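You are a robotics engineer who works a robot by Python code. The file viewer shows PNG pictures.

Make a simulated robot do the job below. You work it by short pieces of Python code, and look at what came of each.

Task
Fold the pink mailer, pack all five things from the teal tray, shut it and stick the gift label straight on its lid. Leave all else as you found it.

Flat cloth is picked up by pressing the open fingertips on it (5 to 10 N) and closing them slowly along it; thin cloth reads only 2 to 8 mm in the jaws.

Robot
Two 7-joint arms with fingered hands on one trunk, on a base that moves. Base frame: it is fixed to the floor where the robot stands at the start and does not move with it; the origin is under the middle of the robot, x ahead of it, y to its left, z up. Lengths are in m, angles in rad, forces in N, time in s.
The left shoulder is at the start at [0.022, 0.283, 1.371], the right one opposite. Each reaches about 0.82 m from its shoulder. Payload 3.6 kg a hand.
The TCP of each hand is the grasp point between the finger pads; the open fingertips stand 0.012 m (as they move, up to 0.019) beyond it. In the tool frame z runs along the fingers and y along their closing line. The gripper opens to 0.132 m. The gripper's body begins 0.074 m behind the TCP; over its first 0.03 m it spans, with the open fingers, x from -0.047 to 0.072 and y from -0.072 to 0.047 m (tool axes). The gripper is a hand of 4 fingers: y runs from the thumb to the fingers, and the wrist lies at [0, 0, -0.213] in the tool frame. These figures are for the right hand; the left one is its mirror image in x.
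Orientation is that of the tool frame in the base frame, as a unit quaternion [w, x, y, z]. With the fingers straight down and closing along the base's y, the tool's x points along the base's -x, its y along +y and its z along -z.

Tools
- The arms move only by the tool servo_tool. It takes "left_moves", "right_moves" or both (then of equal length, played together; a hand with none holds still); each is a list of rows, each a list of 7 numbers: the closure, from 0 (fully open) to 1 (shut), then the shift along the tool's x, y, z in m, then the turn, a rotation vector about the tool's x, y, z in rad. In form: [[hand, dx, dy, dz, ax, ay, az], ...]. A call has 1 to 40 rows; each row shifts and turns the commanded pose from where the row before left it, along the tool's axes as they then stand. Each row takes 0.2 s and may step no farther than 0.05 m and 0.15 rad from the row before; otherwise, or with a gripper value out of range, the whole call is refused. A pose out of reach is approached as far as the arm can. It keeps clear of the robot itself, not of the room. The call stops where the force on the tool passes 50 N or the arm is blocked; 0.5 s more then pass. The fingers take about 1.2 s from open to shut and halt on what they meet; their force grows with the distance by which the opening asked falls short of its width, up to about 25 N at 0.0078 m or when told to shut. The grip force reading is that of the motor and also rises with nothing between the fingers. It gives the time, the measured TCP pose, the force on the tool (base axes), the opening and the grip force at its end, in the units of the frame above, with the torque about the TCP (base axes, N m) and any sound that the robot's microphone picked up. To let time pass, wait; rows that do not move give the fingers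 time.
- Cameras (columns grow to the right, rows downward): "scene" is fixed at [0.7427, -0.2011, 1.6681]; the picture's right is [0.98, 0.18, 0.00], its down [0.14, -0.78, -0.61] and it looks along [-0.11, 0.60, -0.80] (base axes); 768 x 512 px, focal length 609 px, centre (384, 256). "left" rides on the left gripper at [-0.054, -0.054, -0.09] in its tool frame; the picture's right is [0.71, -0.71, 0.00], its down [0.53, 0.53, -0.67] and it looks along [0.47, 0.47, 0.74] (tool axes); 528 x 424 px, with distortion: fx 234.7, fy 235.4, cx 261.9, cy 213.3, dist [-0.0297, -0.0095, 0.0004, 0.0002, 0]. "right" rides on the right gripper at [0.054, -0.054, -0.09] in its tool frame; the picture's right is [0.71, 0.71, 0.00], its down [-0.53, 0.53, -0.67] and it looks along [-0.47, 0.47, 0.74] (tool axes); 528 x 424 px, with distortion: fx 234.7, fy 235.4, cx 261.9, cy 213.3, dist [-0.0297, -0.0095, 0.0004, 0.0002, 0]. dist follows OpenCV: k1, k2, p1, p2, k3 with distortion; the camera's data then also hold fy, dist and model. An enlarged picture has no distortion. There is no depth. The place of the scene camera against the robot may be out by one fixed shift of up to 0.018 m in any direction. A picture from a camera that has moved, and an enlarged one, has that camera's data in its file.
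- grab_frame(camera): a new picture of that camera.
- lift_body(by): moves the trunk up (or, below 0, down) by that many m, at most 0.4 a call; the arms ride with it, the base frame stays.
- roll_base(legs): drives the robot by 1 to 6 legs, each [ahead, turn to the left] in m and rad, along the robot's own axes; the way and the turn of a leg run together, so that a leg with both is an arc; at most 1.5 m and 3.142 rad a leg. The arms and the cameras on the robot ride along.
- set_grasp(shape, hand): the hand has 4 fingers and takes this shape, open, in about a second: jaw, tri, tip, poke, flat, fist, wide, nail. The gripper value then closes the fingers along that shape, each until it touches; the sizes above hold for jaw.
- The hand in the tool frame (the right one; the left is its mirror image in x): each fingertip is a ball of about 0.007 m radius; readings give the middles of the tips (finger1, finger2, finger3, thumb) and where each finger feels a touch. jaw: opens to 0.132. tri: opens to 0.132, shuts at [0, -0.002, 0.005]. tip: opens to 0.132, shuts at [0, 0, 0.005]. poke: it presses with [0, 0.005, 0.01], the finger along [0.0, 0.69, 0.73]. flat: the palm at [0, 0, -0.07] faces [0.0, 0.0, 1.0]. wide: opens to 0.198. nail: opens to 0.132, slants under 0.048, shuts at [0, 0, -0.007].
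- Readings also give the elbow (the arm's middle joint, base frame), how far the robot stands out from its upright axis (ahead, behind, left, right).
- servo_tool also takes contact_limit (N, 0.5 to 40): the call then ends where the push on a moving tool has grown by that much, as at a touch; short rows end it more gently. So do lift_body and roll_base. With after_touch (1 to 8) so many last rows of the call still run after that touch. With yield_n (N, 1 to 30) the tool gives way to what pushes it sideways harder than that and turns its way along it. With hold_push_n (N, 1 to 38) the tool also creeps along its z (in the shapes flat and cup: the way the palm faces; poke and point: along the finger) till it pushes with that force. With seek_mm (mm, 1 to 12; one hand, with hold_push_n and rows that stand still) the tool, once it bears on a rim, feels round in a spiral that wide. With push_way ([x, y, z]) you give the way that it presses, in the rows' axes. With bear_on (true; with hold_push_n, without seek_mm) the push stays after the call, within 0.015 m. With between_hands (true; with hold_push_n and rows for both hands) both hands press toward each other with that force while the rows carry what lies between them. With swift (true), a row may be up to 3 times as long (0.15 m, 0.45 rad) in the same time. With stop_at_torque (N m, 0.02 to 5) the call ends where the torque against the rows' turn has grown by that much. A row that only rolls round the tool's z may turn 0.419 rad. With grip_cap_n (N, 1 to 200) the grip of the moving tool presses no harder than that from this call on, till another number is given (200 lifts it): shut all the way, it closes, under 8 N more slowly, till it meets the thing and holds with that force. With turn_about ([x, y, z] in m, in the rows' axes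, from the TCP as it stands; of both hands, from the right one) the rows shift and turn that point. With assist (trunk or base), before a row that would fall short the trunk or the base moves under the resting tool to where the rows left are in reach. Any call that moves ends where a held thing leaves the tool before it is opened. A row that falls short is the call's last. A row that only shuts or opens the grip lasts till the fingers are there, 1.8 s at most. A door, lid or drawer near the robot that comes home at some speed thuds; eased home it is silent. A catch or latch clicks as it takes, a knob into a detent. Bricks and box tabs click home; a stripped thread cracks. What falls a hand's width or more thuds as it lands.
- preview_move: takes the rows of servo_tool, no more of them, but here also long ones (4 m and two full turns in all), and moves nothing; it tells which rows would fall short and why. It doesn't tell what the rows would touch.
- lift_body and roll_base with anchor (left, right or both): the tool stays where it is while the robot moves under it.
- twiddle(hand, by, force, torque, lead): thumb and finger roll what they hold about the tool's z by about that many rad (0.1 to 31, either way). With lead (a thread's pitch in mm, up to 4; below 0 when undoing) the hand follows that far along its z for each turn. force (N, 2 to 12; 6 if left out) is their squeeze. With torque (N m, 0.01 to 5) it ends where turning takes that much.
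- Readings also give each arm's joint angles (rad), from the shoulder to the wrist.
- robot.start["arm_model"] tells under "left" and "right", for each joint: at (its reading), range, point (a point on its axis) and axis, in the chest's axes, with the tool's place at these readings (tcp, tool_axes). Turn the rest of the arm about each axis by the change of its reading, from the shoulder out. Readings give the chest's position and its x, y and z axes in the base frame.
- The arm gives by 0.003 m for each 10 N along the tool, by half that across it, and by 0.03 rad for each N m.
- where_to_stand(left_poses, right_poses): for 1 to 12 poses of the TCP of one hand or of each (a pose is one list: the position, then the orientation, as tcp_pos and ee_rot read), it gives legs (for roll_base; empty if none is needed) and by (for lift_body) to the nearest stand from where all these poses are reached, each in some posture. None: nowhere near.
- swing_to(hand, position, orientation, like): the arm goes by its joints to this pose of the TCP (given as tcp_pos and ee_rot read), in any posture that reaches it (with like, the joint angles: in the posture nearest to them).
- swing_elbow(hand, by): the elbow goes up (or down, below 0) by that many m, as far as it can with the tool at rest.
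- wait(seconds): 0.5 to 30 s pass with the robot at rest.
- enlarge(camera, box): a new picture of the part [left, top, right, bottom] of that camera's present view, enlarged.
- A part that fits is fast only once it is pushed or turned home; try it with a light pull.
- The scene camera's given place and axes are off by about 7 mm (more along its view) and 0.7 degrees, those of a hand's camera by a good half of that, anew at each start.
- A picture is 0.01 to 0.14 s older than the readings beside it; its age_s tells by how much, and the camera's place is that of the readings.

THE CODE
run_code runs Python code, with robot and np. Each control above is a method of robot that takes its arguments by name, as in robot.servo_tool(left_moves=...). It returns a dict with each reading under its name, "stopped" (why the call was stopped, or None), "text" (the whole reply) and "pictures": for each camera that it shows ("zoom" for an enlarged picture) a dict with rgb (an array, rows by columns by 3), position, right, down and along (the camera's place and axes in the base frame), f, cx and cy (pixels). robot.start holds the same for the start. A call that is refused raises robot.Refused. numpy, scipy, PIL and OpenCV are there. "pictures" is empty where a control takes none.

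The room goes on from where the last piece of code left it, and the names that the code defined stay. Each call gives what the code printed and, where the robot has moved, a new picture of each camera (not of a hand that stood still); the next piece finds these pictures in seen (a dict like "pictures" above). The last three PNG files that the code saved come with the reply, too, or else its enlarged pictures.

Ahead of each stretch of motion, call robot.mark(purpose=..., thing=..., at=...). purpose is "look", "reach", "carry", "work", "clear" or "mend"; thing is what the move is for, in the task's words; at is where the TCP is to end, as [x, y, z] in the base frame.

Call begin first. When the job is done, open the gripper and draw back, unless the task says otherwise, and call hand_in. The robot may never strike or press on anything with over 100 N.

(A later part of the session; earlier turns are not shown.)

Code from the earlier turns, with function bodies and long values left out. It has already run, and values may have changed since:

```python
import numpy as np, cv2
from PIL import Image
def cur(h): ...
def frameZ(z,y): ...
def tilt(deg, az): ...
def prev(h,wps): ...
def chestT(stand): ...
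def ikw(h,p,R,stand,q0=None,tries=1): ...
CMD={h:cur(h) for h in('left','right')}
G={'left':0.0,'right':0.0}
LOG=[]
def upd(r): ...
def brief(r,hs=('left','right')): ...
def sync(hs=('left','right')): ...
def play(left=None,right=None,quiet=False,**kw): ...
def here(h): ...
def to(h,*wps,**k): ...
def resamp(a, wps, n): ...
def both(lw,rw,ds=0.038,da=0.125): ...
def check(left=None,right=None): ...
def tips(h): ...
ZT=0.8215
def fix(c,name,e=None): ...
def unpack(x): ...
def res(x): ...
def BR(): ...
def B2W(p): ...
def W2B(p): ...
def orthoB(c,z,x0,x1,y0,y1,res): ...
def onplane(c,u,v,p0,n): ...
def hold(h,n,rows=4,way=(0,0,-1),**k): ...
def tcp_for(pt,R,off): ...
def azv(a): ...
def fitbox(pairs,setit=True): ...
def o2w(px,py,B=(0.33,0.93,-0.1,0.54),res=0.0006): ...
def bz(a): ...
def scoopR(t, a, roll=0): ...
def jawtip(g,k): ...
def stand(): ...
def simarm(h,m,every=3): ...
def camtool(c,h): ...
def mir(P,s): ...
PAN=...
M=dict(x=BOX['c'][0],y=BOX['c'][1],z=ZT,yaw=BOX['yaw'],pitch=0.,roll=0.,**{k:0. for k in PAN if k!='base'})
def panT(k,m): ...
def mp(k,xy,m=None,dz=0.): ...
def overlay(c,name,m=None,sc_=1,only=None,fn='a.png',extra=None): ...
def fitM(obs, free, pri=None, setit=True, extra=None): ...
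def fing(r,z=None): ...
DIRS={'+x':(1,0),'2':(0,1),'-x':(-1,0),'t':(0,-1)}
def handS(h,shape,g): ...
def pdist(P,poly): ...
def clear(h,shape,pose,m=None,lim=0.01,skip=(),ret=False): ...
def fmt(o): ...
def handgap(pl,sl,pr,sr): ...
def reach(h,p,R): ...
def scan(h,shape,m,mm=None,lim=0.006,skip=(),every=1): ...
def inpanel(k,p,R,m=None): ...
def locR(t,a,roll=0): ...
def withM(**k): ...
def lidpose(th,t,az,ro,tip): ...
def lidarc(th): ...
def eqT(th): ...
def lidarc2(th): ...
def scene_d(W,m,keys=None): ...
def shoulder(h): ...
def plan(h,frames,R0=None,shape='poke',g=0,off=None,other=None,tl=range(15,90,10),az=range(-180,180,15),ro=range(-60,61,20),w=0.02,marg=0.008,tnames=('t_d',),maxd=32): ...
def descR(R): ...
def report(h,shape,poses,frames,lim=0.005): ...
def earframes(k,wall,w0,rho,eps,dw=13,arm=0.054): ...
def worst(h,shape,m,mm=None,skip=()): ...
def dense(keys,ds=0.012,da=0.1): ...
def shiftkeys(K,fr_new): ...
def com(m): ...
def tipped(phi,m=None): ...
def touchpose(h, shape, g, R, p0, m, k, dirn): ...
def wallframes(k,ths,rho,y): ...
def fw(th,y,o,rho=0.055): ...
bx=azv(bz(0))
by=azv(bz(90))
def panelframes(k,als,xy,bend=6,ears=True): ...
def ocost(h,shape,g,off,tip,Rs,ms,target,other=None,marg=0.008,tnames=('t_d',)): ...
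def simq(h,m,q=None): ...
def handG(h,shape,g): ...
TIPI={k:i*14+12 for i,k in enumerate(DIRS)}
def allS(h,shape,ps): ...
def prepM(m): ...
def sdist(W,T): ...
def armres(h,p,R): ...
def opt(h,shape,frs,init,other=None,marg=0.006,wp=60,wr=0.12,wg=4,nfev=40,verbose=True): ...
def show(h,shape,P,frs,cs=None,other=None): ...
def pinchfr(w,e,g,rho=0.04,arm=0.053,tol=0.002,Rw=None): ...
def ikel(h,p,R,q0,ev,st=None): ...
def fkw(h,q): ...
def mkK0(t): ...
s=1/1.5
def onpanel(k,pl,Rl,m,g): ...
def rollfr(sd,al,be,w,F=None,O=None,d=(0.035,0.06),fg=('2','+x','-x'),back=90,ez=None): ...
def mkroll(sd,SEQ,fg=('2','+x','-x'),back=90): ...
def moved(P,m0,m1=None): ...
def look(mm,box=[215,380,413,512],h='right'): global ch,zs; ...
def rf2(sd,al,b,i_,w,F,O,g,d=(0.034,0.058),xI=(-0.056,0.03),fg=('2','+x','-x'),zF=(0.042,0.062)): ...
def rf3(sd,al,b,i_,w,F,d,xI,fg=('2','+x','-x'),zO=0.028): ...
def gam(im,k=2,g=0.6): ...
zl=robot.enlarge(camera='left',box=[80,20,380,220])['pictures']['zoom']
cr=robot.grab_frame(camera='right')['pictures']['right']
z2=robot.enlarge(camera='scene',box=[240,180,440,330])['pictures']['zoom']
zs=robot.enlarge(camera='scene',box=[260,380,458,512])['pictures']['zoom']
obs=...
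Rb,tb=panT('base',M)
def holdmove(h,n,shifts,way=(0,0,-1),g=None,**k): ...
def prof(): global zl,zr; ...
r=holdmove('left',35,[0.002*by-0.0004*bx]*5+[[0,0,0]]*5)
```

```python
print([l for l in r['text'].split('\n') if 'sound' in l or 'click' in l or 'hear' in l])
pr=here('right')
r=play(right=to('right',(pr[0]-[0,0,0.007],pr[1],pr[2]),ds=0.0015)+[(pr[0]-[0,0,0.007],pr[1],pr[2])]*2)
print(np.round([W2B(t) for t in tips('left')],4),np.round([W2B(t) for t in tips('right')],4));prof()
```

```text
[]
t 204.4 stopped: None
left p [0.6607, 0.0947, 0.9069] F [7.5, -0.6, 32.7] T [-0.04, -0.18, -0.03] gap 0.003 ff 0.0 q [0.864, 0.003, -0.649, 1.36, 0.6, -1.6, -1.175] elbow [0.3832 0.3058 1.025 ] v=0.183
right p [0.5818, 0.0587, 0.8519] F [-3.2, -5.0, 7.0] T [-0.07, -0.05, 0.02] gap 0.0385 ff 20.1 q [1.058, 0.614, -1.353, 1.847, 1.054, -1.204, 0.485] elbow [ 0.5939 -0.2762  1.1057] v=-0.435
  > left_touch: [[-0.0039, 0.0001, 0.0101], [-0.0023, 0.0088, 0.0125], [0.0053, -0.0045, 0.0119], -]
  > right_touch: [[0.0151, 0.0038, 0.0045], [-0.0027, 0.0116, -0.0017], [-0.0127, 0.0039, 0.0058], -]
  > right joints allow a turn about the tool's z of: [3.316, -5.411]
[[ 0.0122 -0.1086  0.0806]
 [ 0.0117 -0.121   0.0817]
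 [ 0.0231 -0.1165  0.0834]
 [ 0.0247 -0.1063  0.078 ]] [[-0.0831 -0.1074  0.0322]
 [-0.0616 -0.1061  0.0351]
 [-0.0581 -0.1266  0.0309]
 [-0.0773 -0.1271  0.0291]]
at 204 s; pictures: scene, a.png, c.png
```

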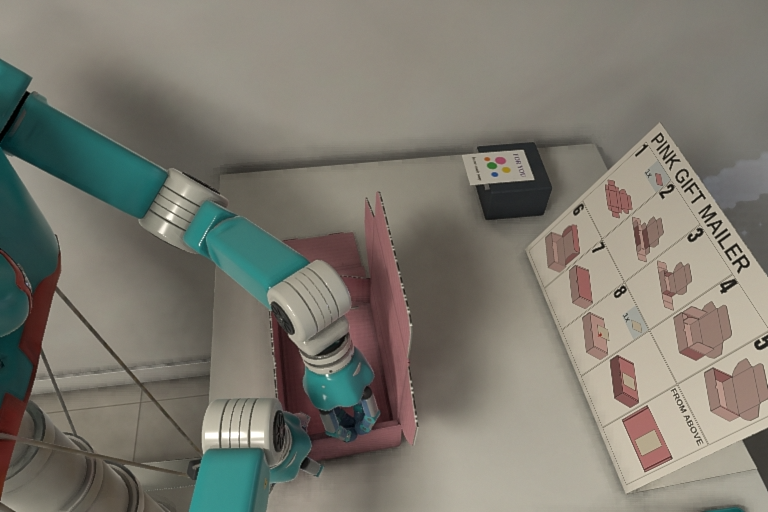

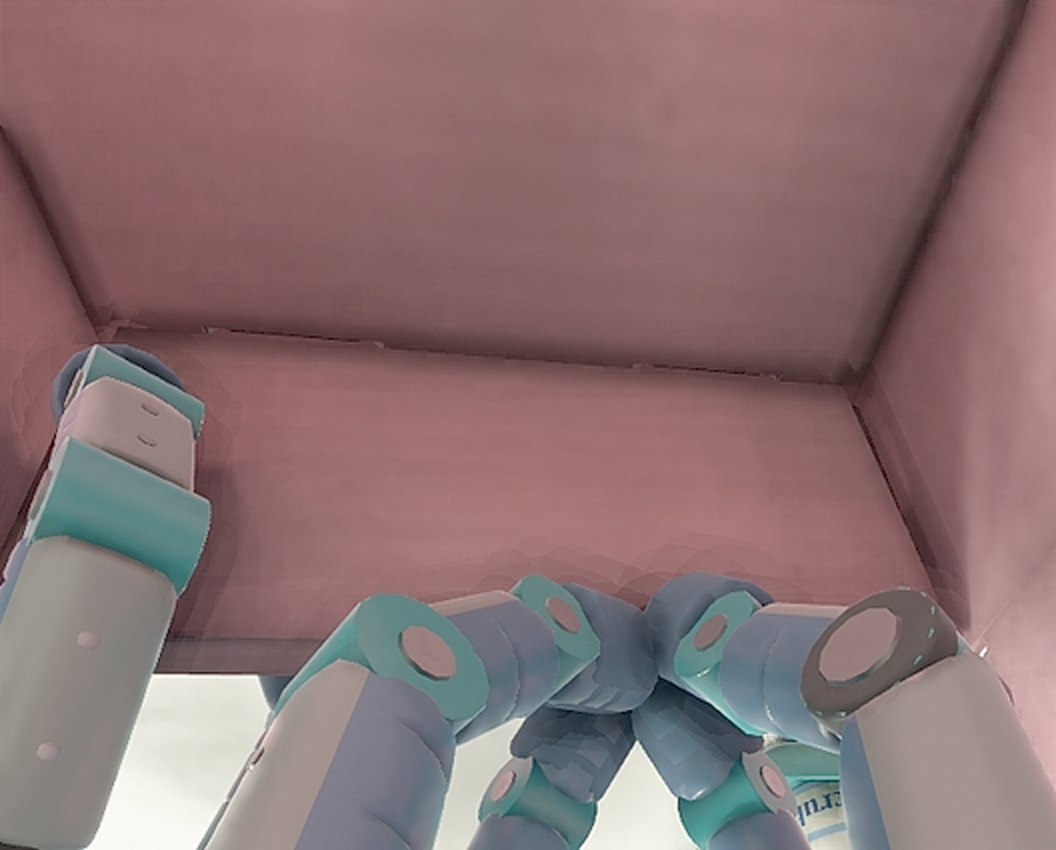

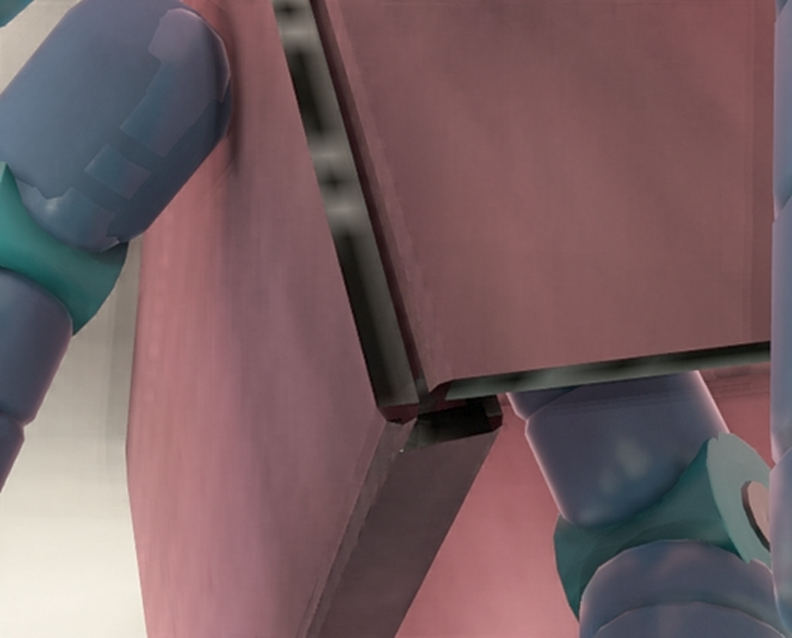

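```python
print(LOG[-1]['text'])
ks=set()
for L_ in LOG: ks|=set(L_.keys())
print(ks)
for L_ in LOG:
    for l in L_.get('text','').split('\n'):
        if any(w in l.lower() for w in('sound','click','heard','thud')): print(L_.get('time'),l)
Image.fromarray(gam(robot.enlarge(camera='left',box=[125,72,205,112])['pictures']['zoom']['rgb'],2,0.5)).save('a.png')
Image.fromarray(gam(robot.enlarge(camera='left',box=[250,78,330,118])['pictures']['zoom']['rgb'],2,0.5)).save('b.png')
```

```text
time: 204.4
left_tcp_pos: [0.6607, 0.0947, 0.9069]
left_ee_rot: [0.093, 0.976, -0.14, 0.139]
left_ft_force: [7.5, -0.6, 32.7]
left_mean force: [6.39, -1.0, 32.53]
left_still pressing with: 35
left_torque: [-0.04, -0.18, -0.03]
left_finger_gap: 0.003
left_finger_force: 0.0
left_shape: jaw
left_fingertips: [[-0.0069, 0.0, 0.0029], [0.0, 0.0101, 0.0054], [0.0068, -0.0002, 0.0042], [0.0007, -0.0098, 0.0066]]
left_touch: [[-0.0039, 0.0001, 0.0101], [-0.0023, 0.0088, 0.0125], [0.0053, -0.0045, 0.0119], -]
left_joint angles: [0.864, 0.003, -0.649, 1.36, 0.6, -1.6, -1.175]
left_elbow: [0.3832, 0.3058, 1.025]
right_tcp_pos: [0.5818, 0.0587, 0.8519]
right_ee_rot: [0.002, 0.15, 0.981, 0.124]
right_ft_force: [-3.2, -5.0, 7.0]
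right_mean force: [-3.65, -5.38, 7.34]
right_torque: [-0.07, -0.05, 0.02]
right_finger_gap: 0.0385
right_finger_force: 20.1
right_shape: jaw
right_fingertips: [[0.0167, -0.0006, -0.0014], [0.0007, 0.0142, -0.0013], [-0.0148, -0.0003, -0.0011], [-0.0001, -0.0127, -0.0019]]
right_touch: [[0.0151, 0.0038, 0.0045], [-0.0027, 0.0116, -0.0017], [-0.0127, 0.0039, 0.0058], -]
right_joint angles: [1.058, 0.614, -1.353, 1.847, 1.054, -1.204, 0.485]
right_elbow: [0.5939, -0.2762, 1.1057]
right joints allow a turn about the tool's z of: [3.316, -5.411]
trunk travel left (down, up): [-0.496, 0.18]
robot x, y, heading: [0.1912, 0.0074, 0.288]
stands out: [0.515, 0.26, 0.349, 0.447]
chest position: [0.1871, 0.0066, 1.219]
chest axes: [[0.9584, 0.2852, -0.009], [-0.2852, 0.9585, 0.0004], [0.0087, 0.0022, 1.0]]
{'right_mean force', 'left_torque', 'right_still pressing with', 'right_shape', 'stopped in row 8 (right hand)', 'text', 'right_tcp_pos', 'stopped in row 6 (left hand)', 'left_finger_gap', 'right_elbow', 'left_ft_force', 'right_fingertips', 'left_mean force', 'left_ee_rot', 'right_finger_gap', 'right_joint angles', 'left_still pressing with', 'left_fingertips', 'right_finger_force', 'right_touch', 'right_torque', 'time', 'chest position', 'chest axes', 'trunk travel left (down, up)', 'stopped in row 4 (left hand)', "left joints allow a turn about the tool's z of", 'left_touch', 'left_joint angles', "right joints allow a turn about the tool's z of", 'stands out', 'right_ft_force', 'robot x, y, heading', 'left_shape', 'stopped', 'left_elbow', 'left_tcp_pos', 'stopped in row 7 (right hand)', 'left_finger_force', 'right_ee_rot'}
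at 204 s; pictures: a.png, b.png
```

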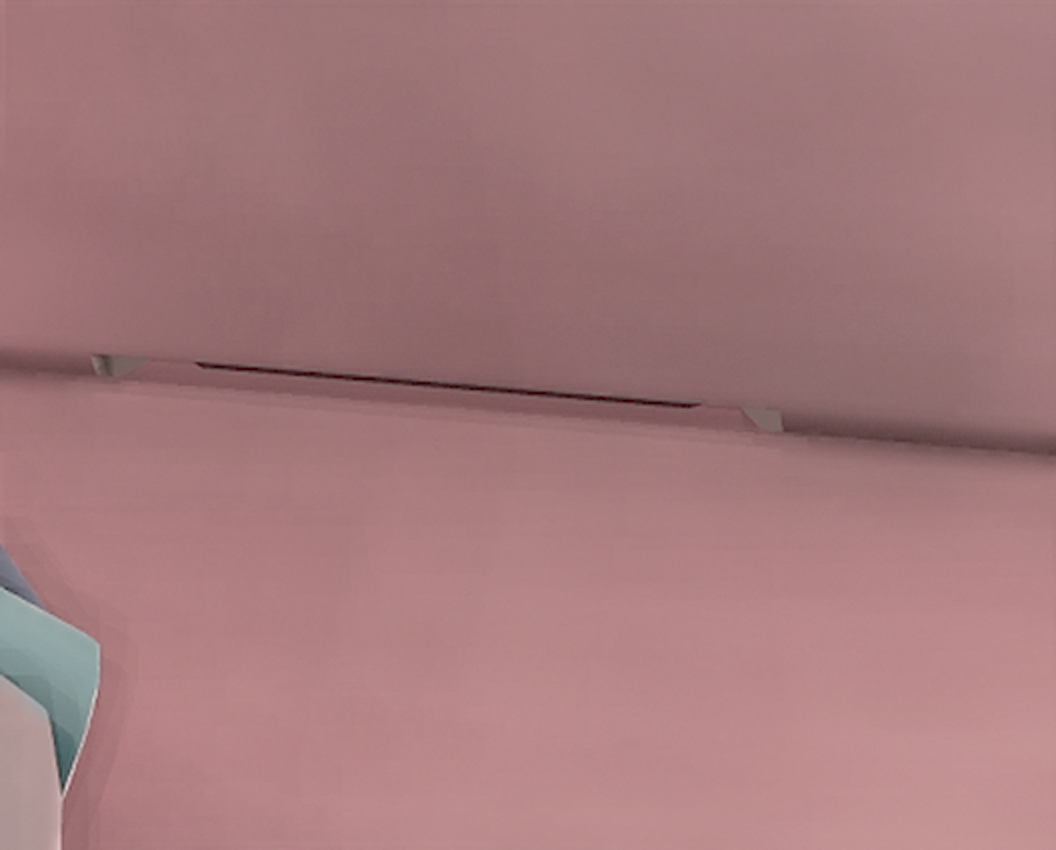

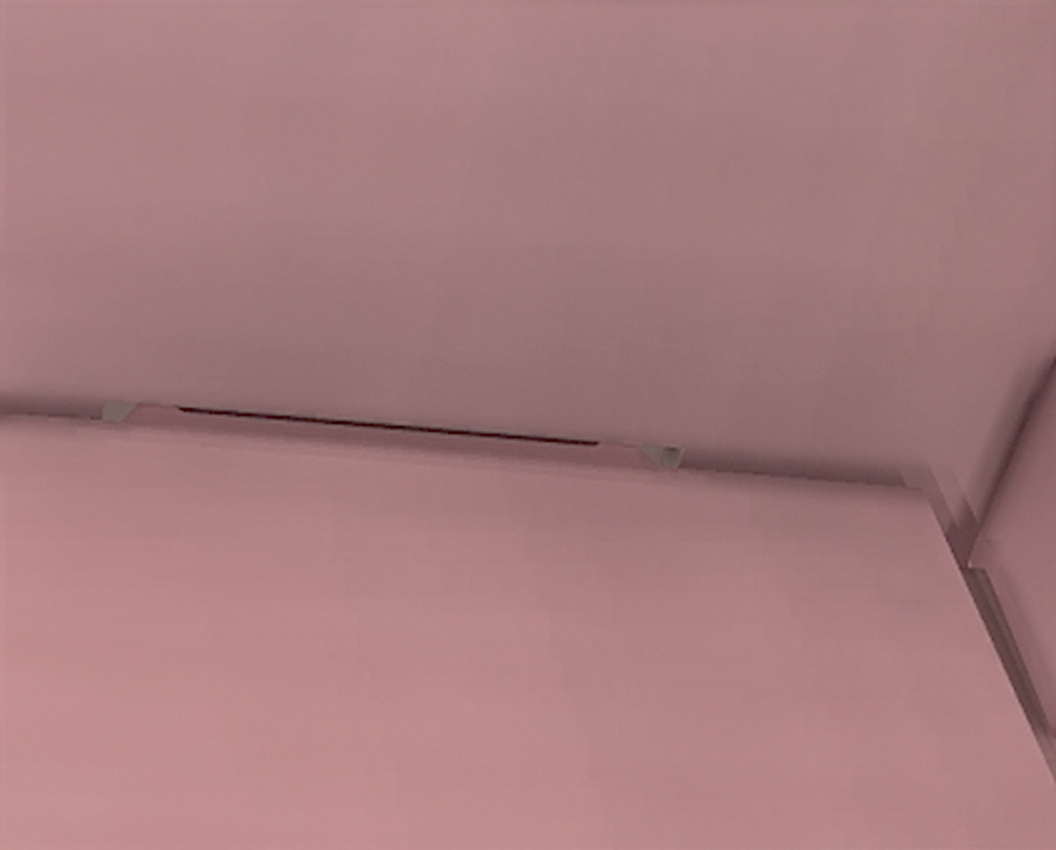

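```python
cs=robot.grab_frame(camera='scene')['pictures']['scene'];cr=robot.grab_frame(camera='right')['pictures']['right'];cl=robot.grab_frame(camera='left')['pictures']['left']
z2=robot.enlarge(camera='scene',box=[240,180,440,330])['pictures']['zoom']
zs=robot.enlarge(camera='scene',box=[260,380,458,512])['pictures']['zoom']
M.update(z=ZT,roll=0,pitch=0,bR=89,iR=91)
overlay(zs,'scene',sc_=1.5,fn='a.png');overlay(z2,'scene',sc_=1.5,fn='b.png');overlay(zl,'left',sc_=2,fn='c.png')
```

```text
at 204 s; pictures: a.png, b.png, c.png
```

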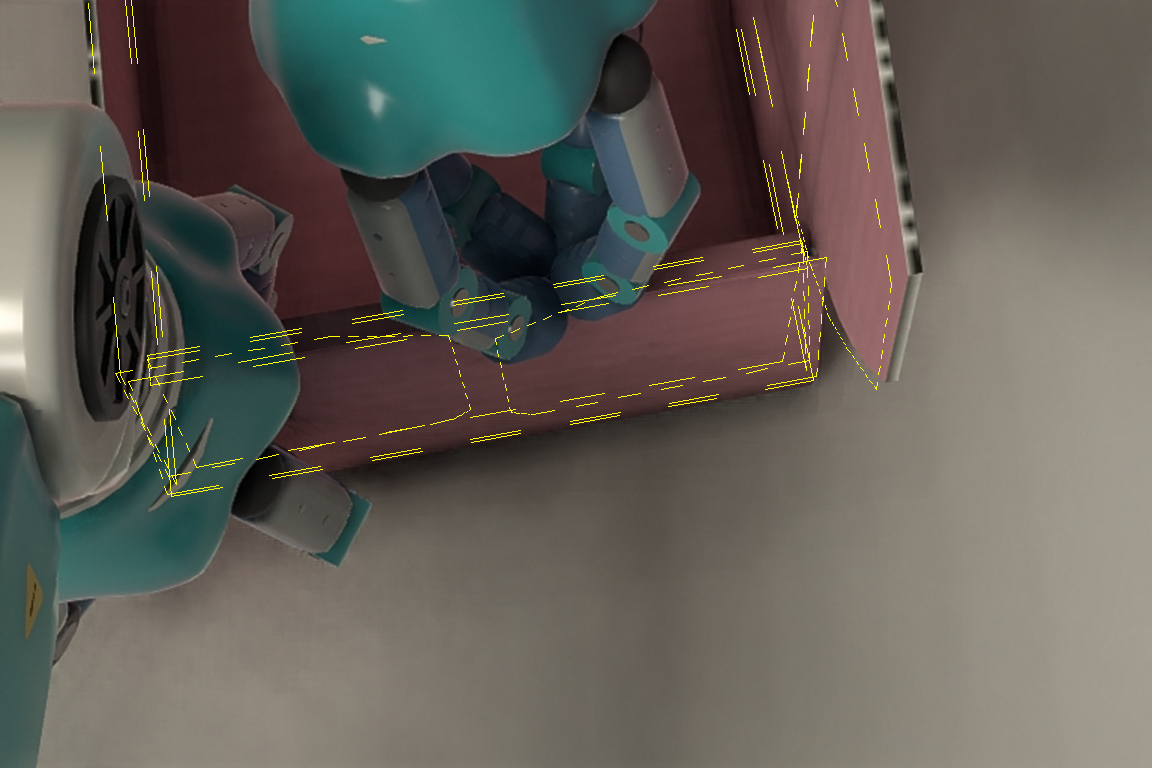

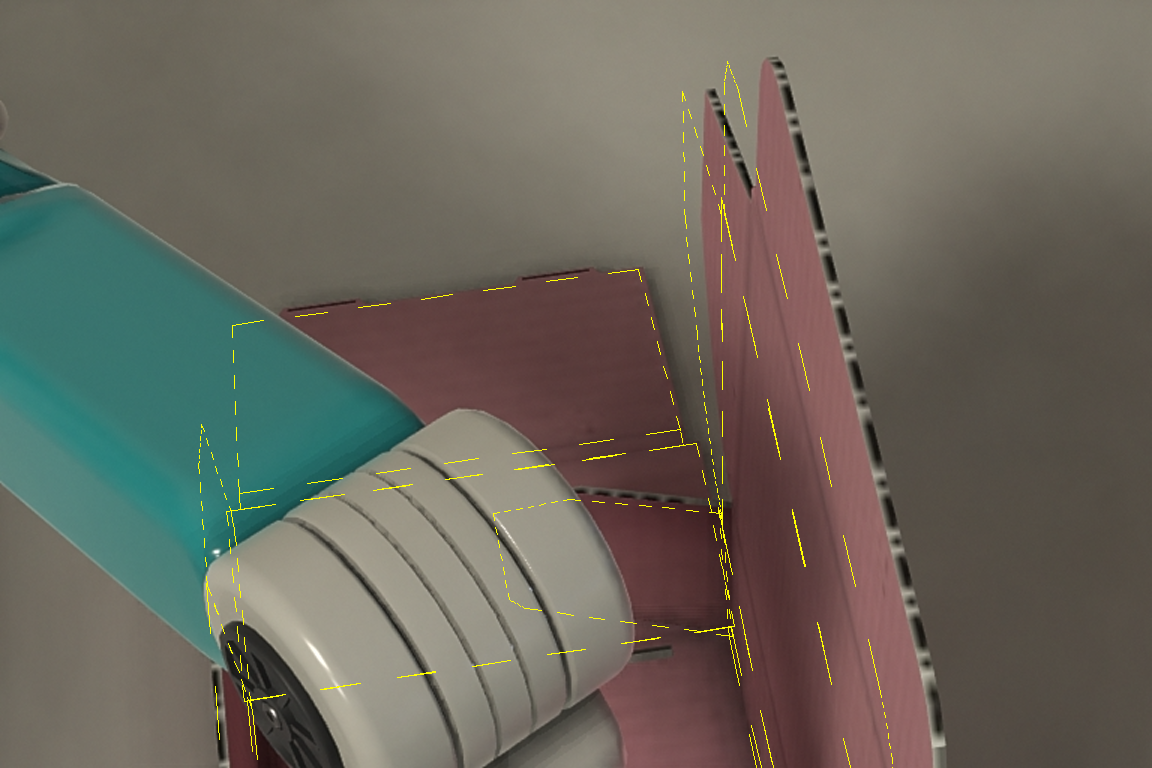

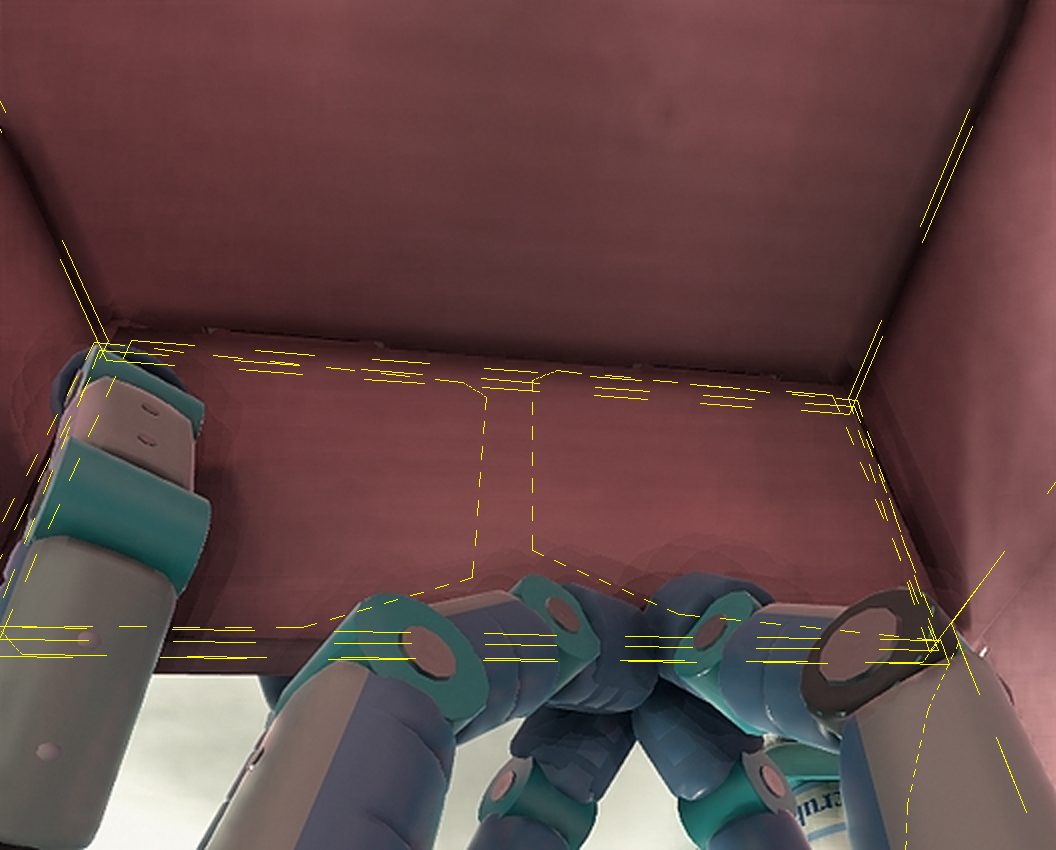

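```python
pl=here('left');g2=0.80
RT2=scoopR(18,-90,(90-45)+90-180)
W,_,_=allS('left','jaw',(np.zeros(3),RT2,g2));low=(W[TIPI['t']]+W[TIPI['-x']])/2
pT2=B2W([0.018,-0.1125,0.0735+0.0075])-low
print(W2B(pT2),[np.round(W2B(pT2+W[TIPI[k]]),4).tolist() for k in DIRS],handgap((pT2,RT2,g2),'jaw',(cur('right')[0],cur('right')[1],0.85),'jaw'),fmt(clear('left','jaw',(pT2,RT2,g2))))
robot.mark(purpose='work',thing='pink mailer: press the right wall top down so the tabs click',at=[float(x) for x in pT2])
r=play(left=to('left',(pl[0]+[0,0,0.024],pl[1],0.95),(pT2+[0,0,0.024],RT2,g2),ds=0.012));sync(('left',))
print(W2B(cur('left')[0]),np.round([W2B(t) for t in tips('left')],4));prof()
```

```text
[ 0.018  -0.1254  0.0899] [[0.033, -0.141, 0.0903], [0.003, -0.141, 0.0903], [0.003, -0.1125, 0.081], [0.033, -0.1125, 0.081]] (np.float64(0.019), '2_m', 'body') -x_d/iR:-0 t_d/iR:-0 t_d/bR:-0 -x_d/bR:-0 wrist/tuck:1 -x_d/oR:3 t_d/oR:3 t_d/beR:7
t 205.7 stopped: stopped in row 4 (right hand): the held thing left the tool; the commanded pose is now the measured one
left p [0.6577, 0.0965, 0.9115] F [-0.4, 0.0, 0.2] T [0.02, -0.02, 0.02] gap 0.0262 ff 0.1 q [0.888, 0.003, -0.637, 1.344, 0.644, -1.642, -1.185] elbow [0.3888 0.3046 1.0352] v=0.180
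right p [0.5824, 0.0607, 0.8505] F [-1.0, 0.2, 1.7] T [-0.07, -0.05, -0.03] gap 0.0383 ff 20.5 q [1.059, 0.609, -1.351, 1.84, 1.056, -1.204, 0.483] elbow [ 0.5898 -0.2774  1.1078] v=-0.435
  > right_touch: [[0.0119, 0.0041, 0.0037], [-0.0034, 0.0112, -0.0015], [-0.0119, 0.0043, 0.006], -]
  > left joints allow a turn about the tool's z of: [2.094, -1.047]
  > stopped in row 4 (right hand): the held thing left the tool; the commanded pose is now the measured one
[ 0.0149 -0.1088  0.09  ] [[-0.0008 -0.0979  0.0783]
 [ 0.0037 -0.1243  0.0881]
 [ 0.0302 -0.1206  0.0897]
 [ 0.0281 -0.0939  0.0819]]
at 207 s; pictures: scene, left, a.png, c.png
```

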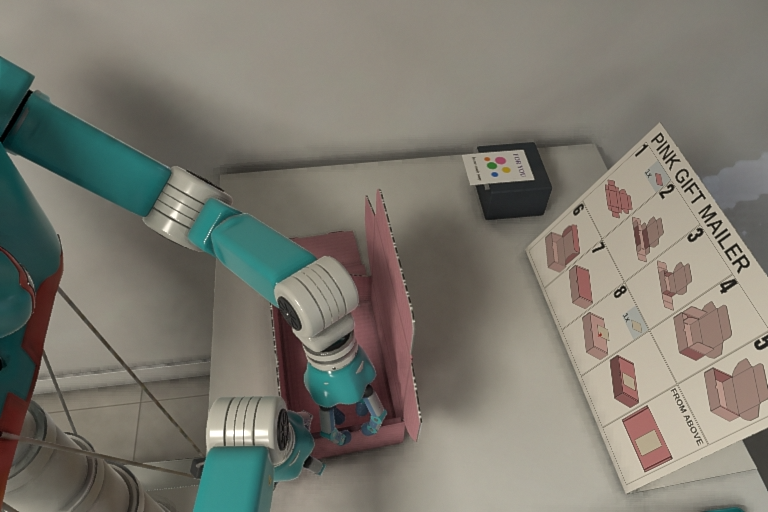

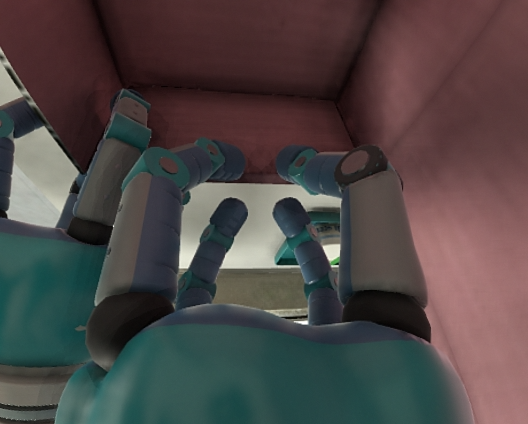

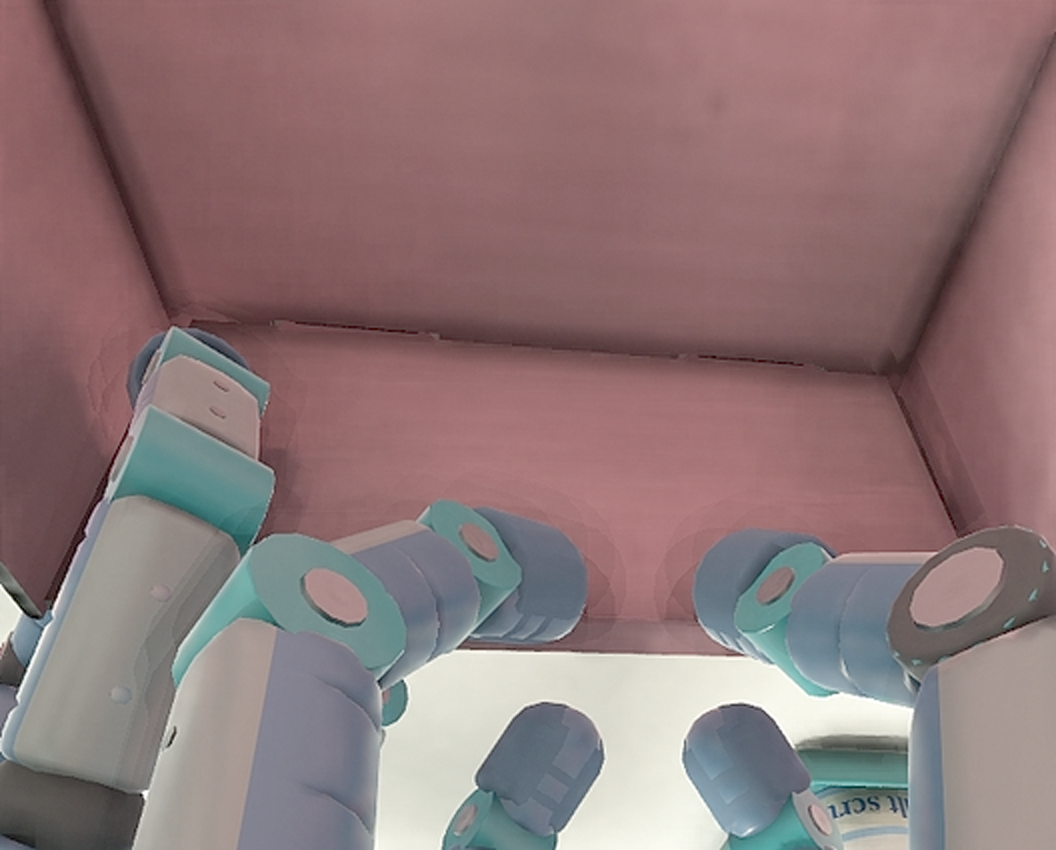

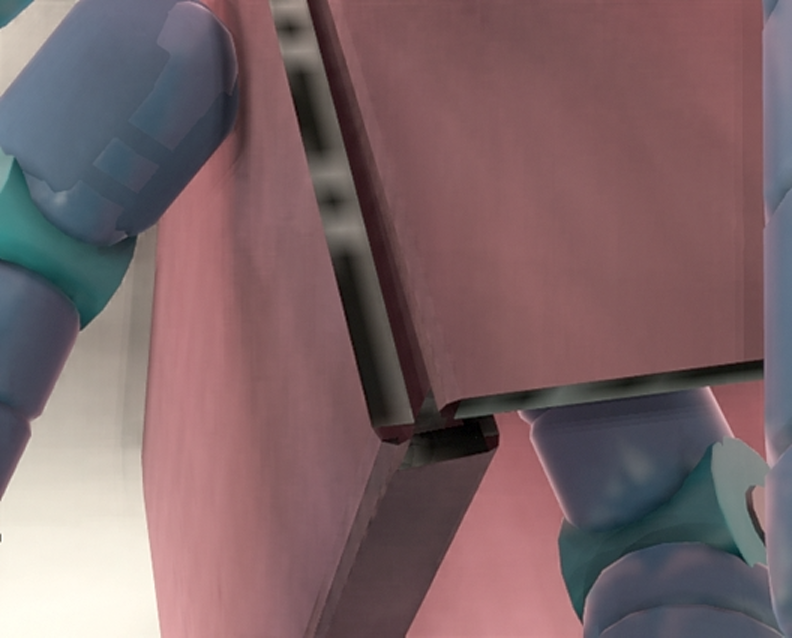

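```python
sync()
cs=robot.grab_frame(camera='scene')['pictures']['scene'];cr=robot.grab_frame(camera='right')['pictures']['right'];cl=robot.grab_frame(camera='left')['pictures']['left']
z2=robot.enlarge(camera='scene',box=[240,180,440,330])['pictures']['zoom']
zs=robot.enlarge(camera='scene',box=[260,380,458,512])['pictures']['zoom']
overlay(zs,'scene',sc_=1.5,fn='a.png');overlay(z2,'scene',sc_=1.5,fn='b.png');overlay(cr,'right',sc_=2,fn='c.png')
```

```text
at 210 s; pictures: a.png, b.png, c.png
```

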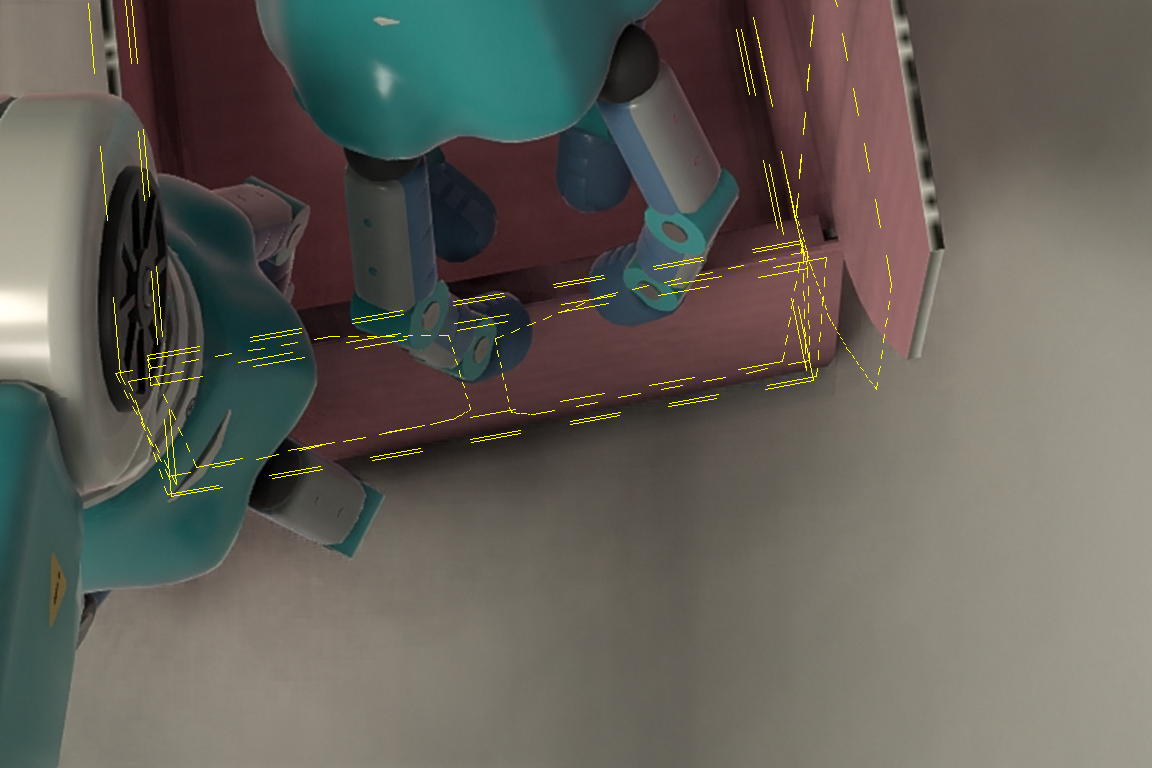

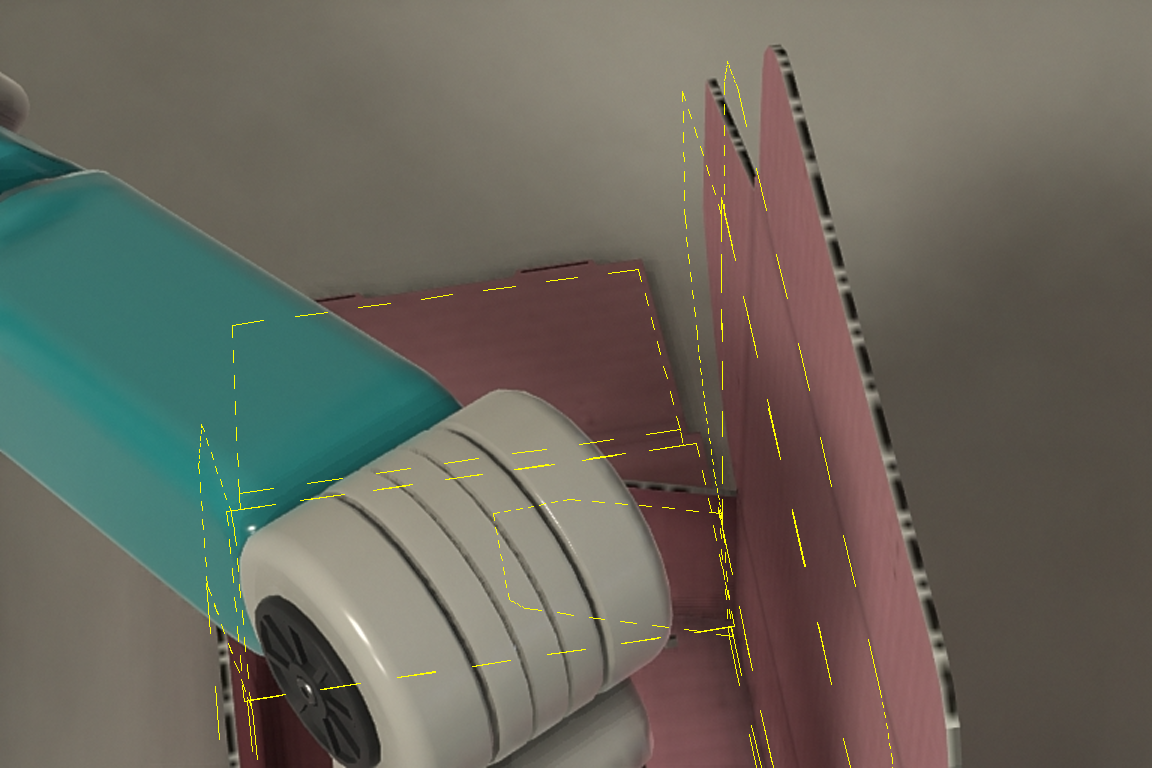

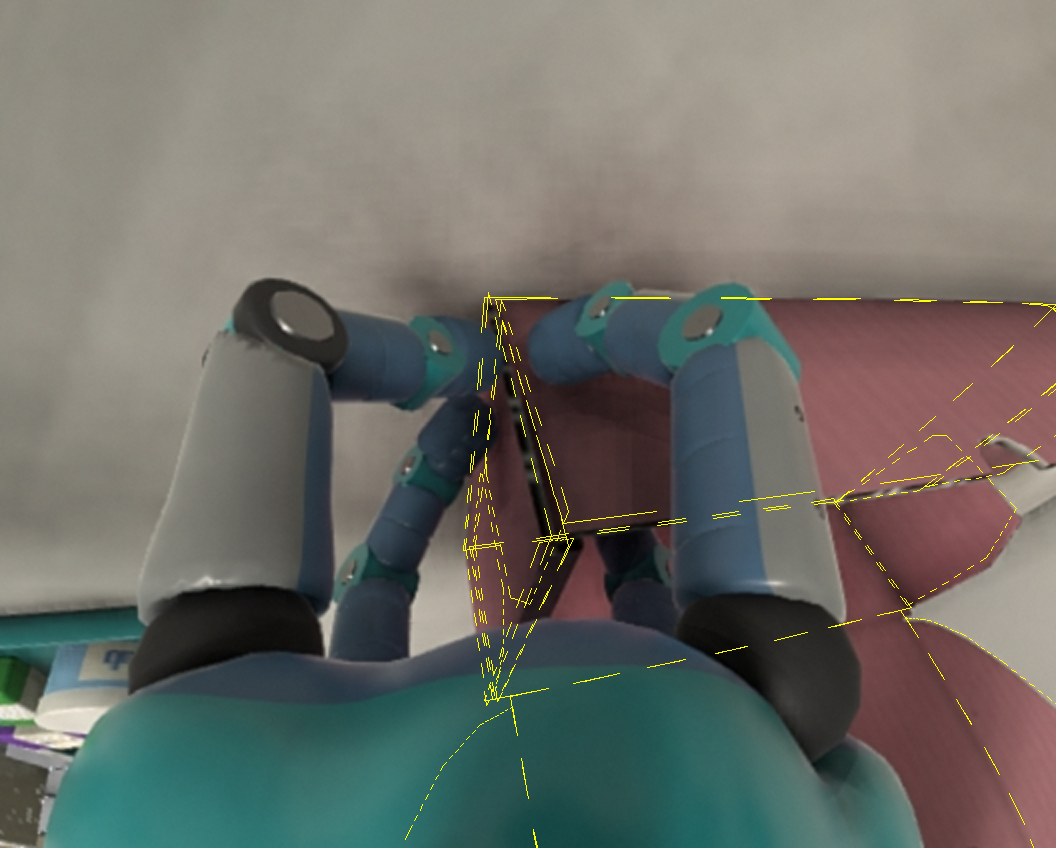

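```python
obs=[(zs,'scene',833*s,364*s,'base',(0.0775,-0.121)),(zs,'scene',909*s,358*s,'flR',(0.2155,-0.1735)),(zs,'scene',931*s,250*s,'flR',(0.27,-0.1735)),(zs,'scene',818*s,216*s,'bR',(0.073,-0.201)),(zs,'scene',840*s,241*s,'oR',(0.0775,-0.1934)),
 (cr,'right',494/2,300/2,'base',(-0.0775,-0.1205)),(cr,'right',563/2,535/2,'front',(-0.1485,-0.117)),
 (zl,'left',273/2,321/2,'base',(-0.056,-0.1118)),(zl,'left',439/2,334/2,'base',(-0.025,-0.1118)),(zl,'left',681/2,355/2,'base',(0.025,-0.1118)),(zl,'left',823/2,366/2,'base',(0.056,-0.1118)),
 (z2,'scene',641*s,260*s,'iL',(0.07,0.2707)),(z2,'scene',701*s,433*s,'oL',(0.0775,0.1934)),(z2,'scene',708*s,82*s,'flL',(0.27,0.1735)),(z2,'scene',736*s,496*s,'beL',(0.147,0.117))]
fitM(obs,['x','y','yaw','back','oR','front','lid'])
overlay(zs,'scene',sc_=1.5,fn='b.png')
Rb,tb=panT('base',M);print((mp('bR',(0,-0.2),dz=-0.0024)-tb)@Rb,(mp('bR',(0,-0.1934),dz=-0.0024)-tb)@Rb)
RT2=scoopR(18,-85,(90-45)+85-180);W,_,_=allS('left','jaw',(np.zeros(3),RT2,g2));low=(W[TIPI['t']]+W[TIPI['-x']])/2
pT2=mp('bR',(0.016,-0.1995),dz=-0.0024)+[0,0,0.0075]-low
print(W2B(pT2),handgap((pT2,RT2,g2),'jaw',(cur('right')[0],cur('right')[1],0.85),'jaw'),fmt(clear('left','jaw',(pT2,RT2,g2))))
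r=play(left=to('left',(here('left')[0]+[0,0,0.008]-0.003*by,here('left')[1],g2),(pT2+[0,0,0.005],RT2,g2),(pT2+[0,0,0.001],RT2,g2),ds=0.008),quiet=True);print(r['stopped'])
print(np.round([W2B(t) for t in tips('left')],4))
r=holdmove('left',36,[[0,0,0]]*10)
print(np.round([W2B(t) for t in tips('left')],4));prof()
```

```text
{'x': 0.607, 'y': 0.1967, 'yaw': 21.3, 'back': 90.2, 'oR': 89.9, 'front': 88.0, 'lid': -1.8} res mm [-0.1  0.4  0.8  1.6  0.8  1.5 -0.5  0.4  0.4 -0.4 -0.9  2.1  1.1  0.3  0.4 -1.2 -0.4 -0.9 -0.1 -1.  -0.6 -0.8  0.2  0.3  0.   0.3 -1.1 -0.9 -0.1
  1.5]
[-0.     -0.1137  0.0733] [-0.     -0.1203  0.0732]
[ 0.0158 -0.1271  0.0897] (np.float64(0.019), '2_m', 'body') -x_d/bR:-1 -x_d/iR:-1 t_d/bR:-0 t_d/iR:-0 -x_d/oR:1 t_d/oR:2 t_d/beR:6
None
[[ 0.002  -0.115   0.0808]
 [ 0.0032 -0.1421  0.0892]
 [ 0.0307 -0.1422  0.0905]
 [ 0.0314 -0.1142  0.0817]]
t 215.5 stopped: None
left p [0.6719, 0.0837, 0.9108] F [2.5, 2.8, 36.9] T [0.41, 0.04, -0.06] gap 0.0248 ff 0.0 q [0.958, -0.026, -0.623, 1.194, 0.723, -1.585, -1.347] elbow [0.4016 0.2959 1.048 ] v=0.168
right p [0.5827, 0.0585, 0.8515] F [2.4, -1.2, 1.7] T [-0.06, -0.04, -0.06] gap 0.0376 ff 20.1 q [1.058, 0.611, -1.353, 1.84, 1.056, -1.204, 0.483] elbow [ 0.5928 -0.2778  1.1079] v=-0.436
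  > left_touch: [[-0.0142, -0.004, 0.0105], -, -, [-0.0043, -0.0167, 0.0108]]
  > right_touch: [[0.0104, 0.0043, 0.0033], [-0.0031, 0.01, -0.0018], [-0.0122, 0.0036, 0.006], -]
  > left joints allow a turn about the tool's z of: [1.745, -1.047]
[[ 0.0085 -0.1185  0.0819]
 [ 0.0056 -0.1438  0.0877]
 [ 0.0331 -0.144   0.0895]
 [ 0.0318 -0.1186  0.0815]]
at 217 s; pictures: scene, left, b.png, a.png, c.png
```

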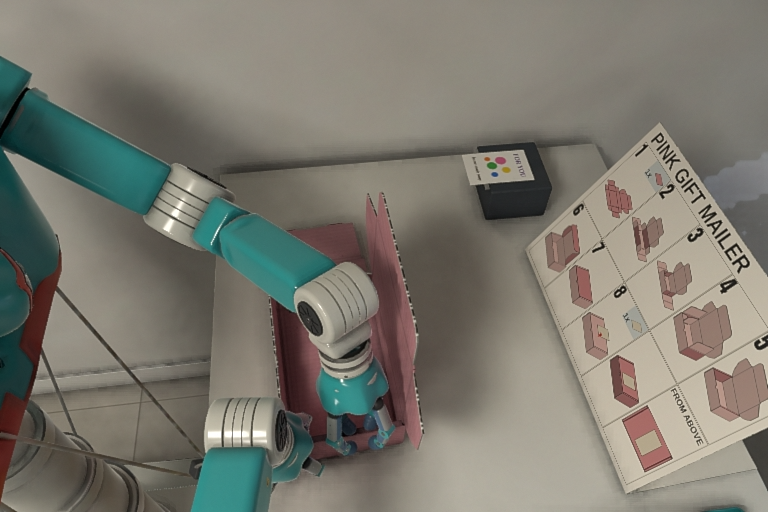

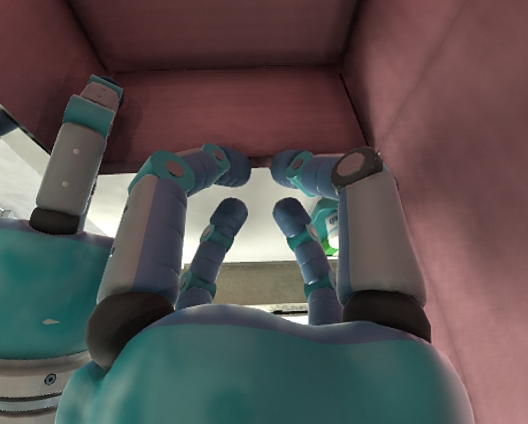

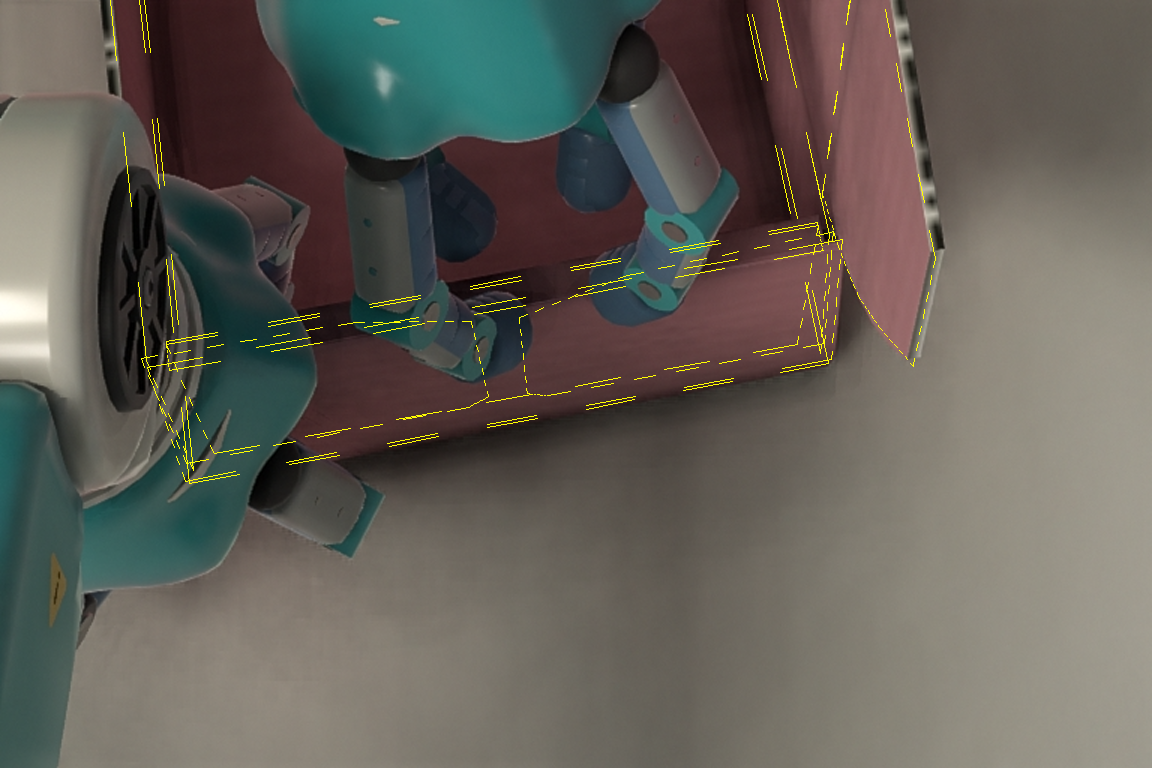

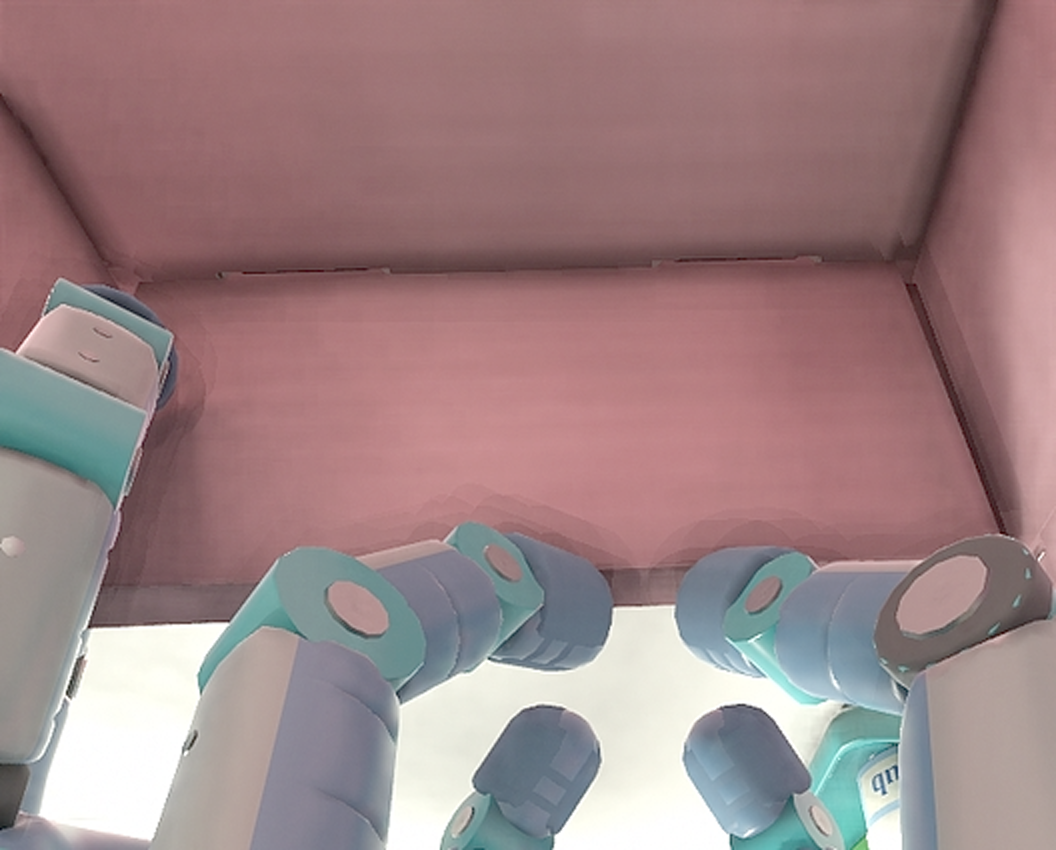

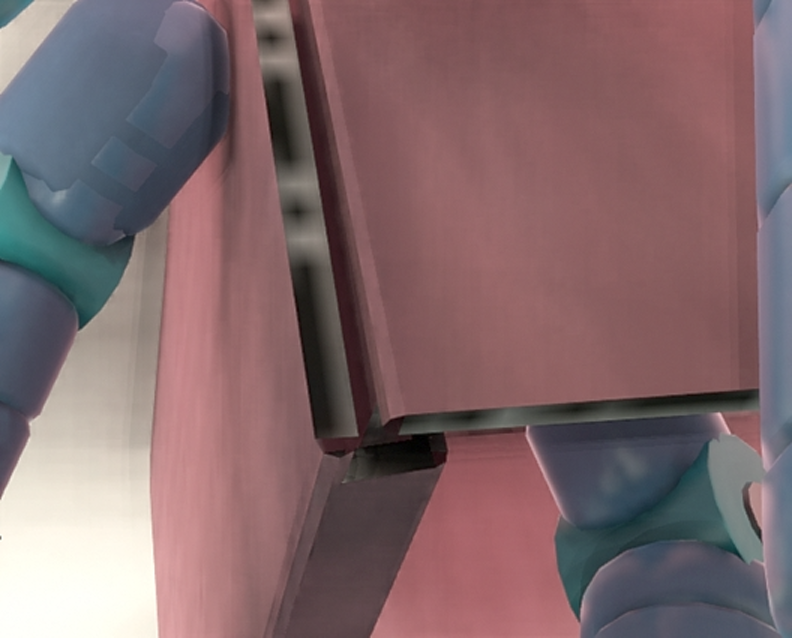

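```python
za=robot.enlarge(camera='left',box=[130,50,210,95])['pictures']['zoom'];Image.fromarray(gam(za['rgb'],2,0.5)).save('a.png')
zb=robot.enlarge(camera='left',box=[265,45,353,95])['pictures']['zoom'];Image.fromarray(gam(zb['rgb'],2,0.5)).save('b.png')
zc=robot.enlarge(camera='scene',box=[320,205,384,248])['pictures']['zoom'];Image.fromarray(gam(zc['rgb'],1.5,0.7)).save('c.png')
rr=robot.grab_frame(camera='left');print(rr['text'][:600])
```

```text
taken
at 221 s; pictures: a.png, b.png, c.png
```

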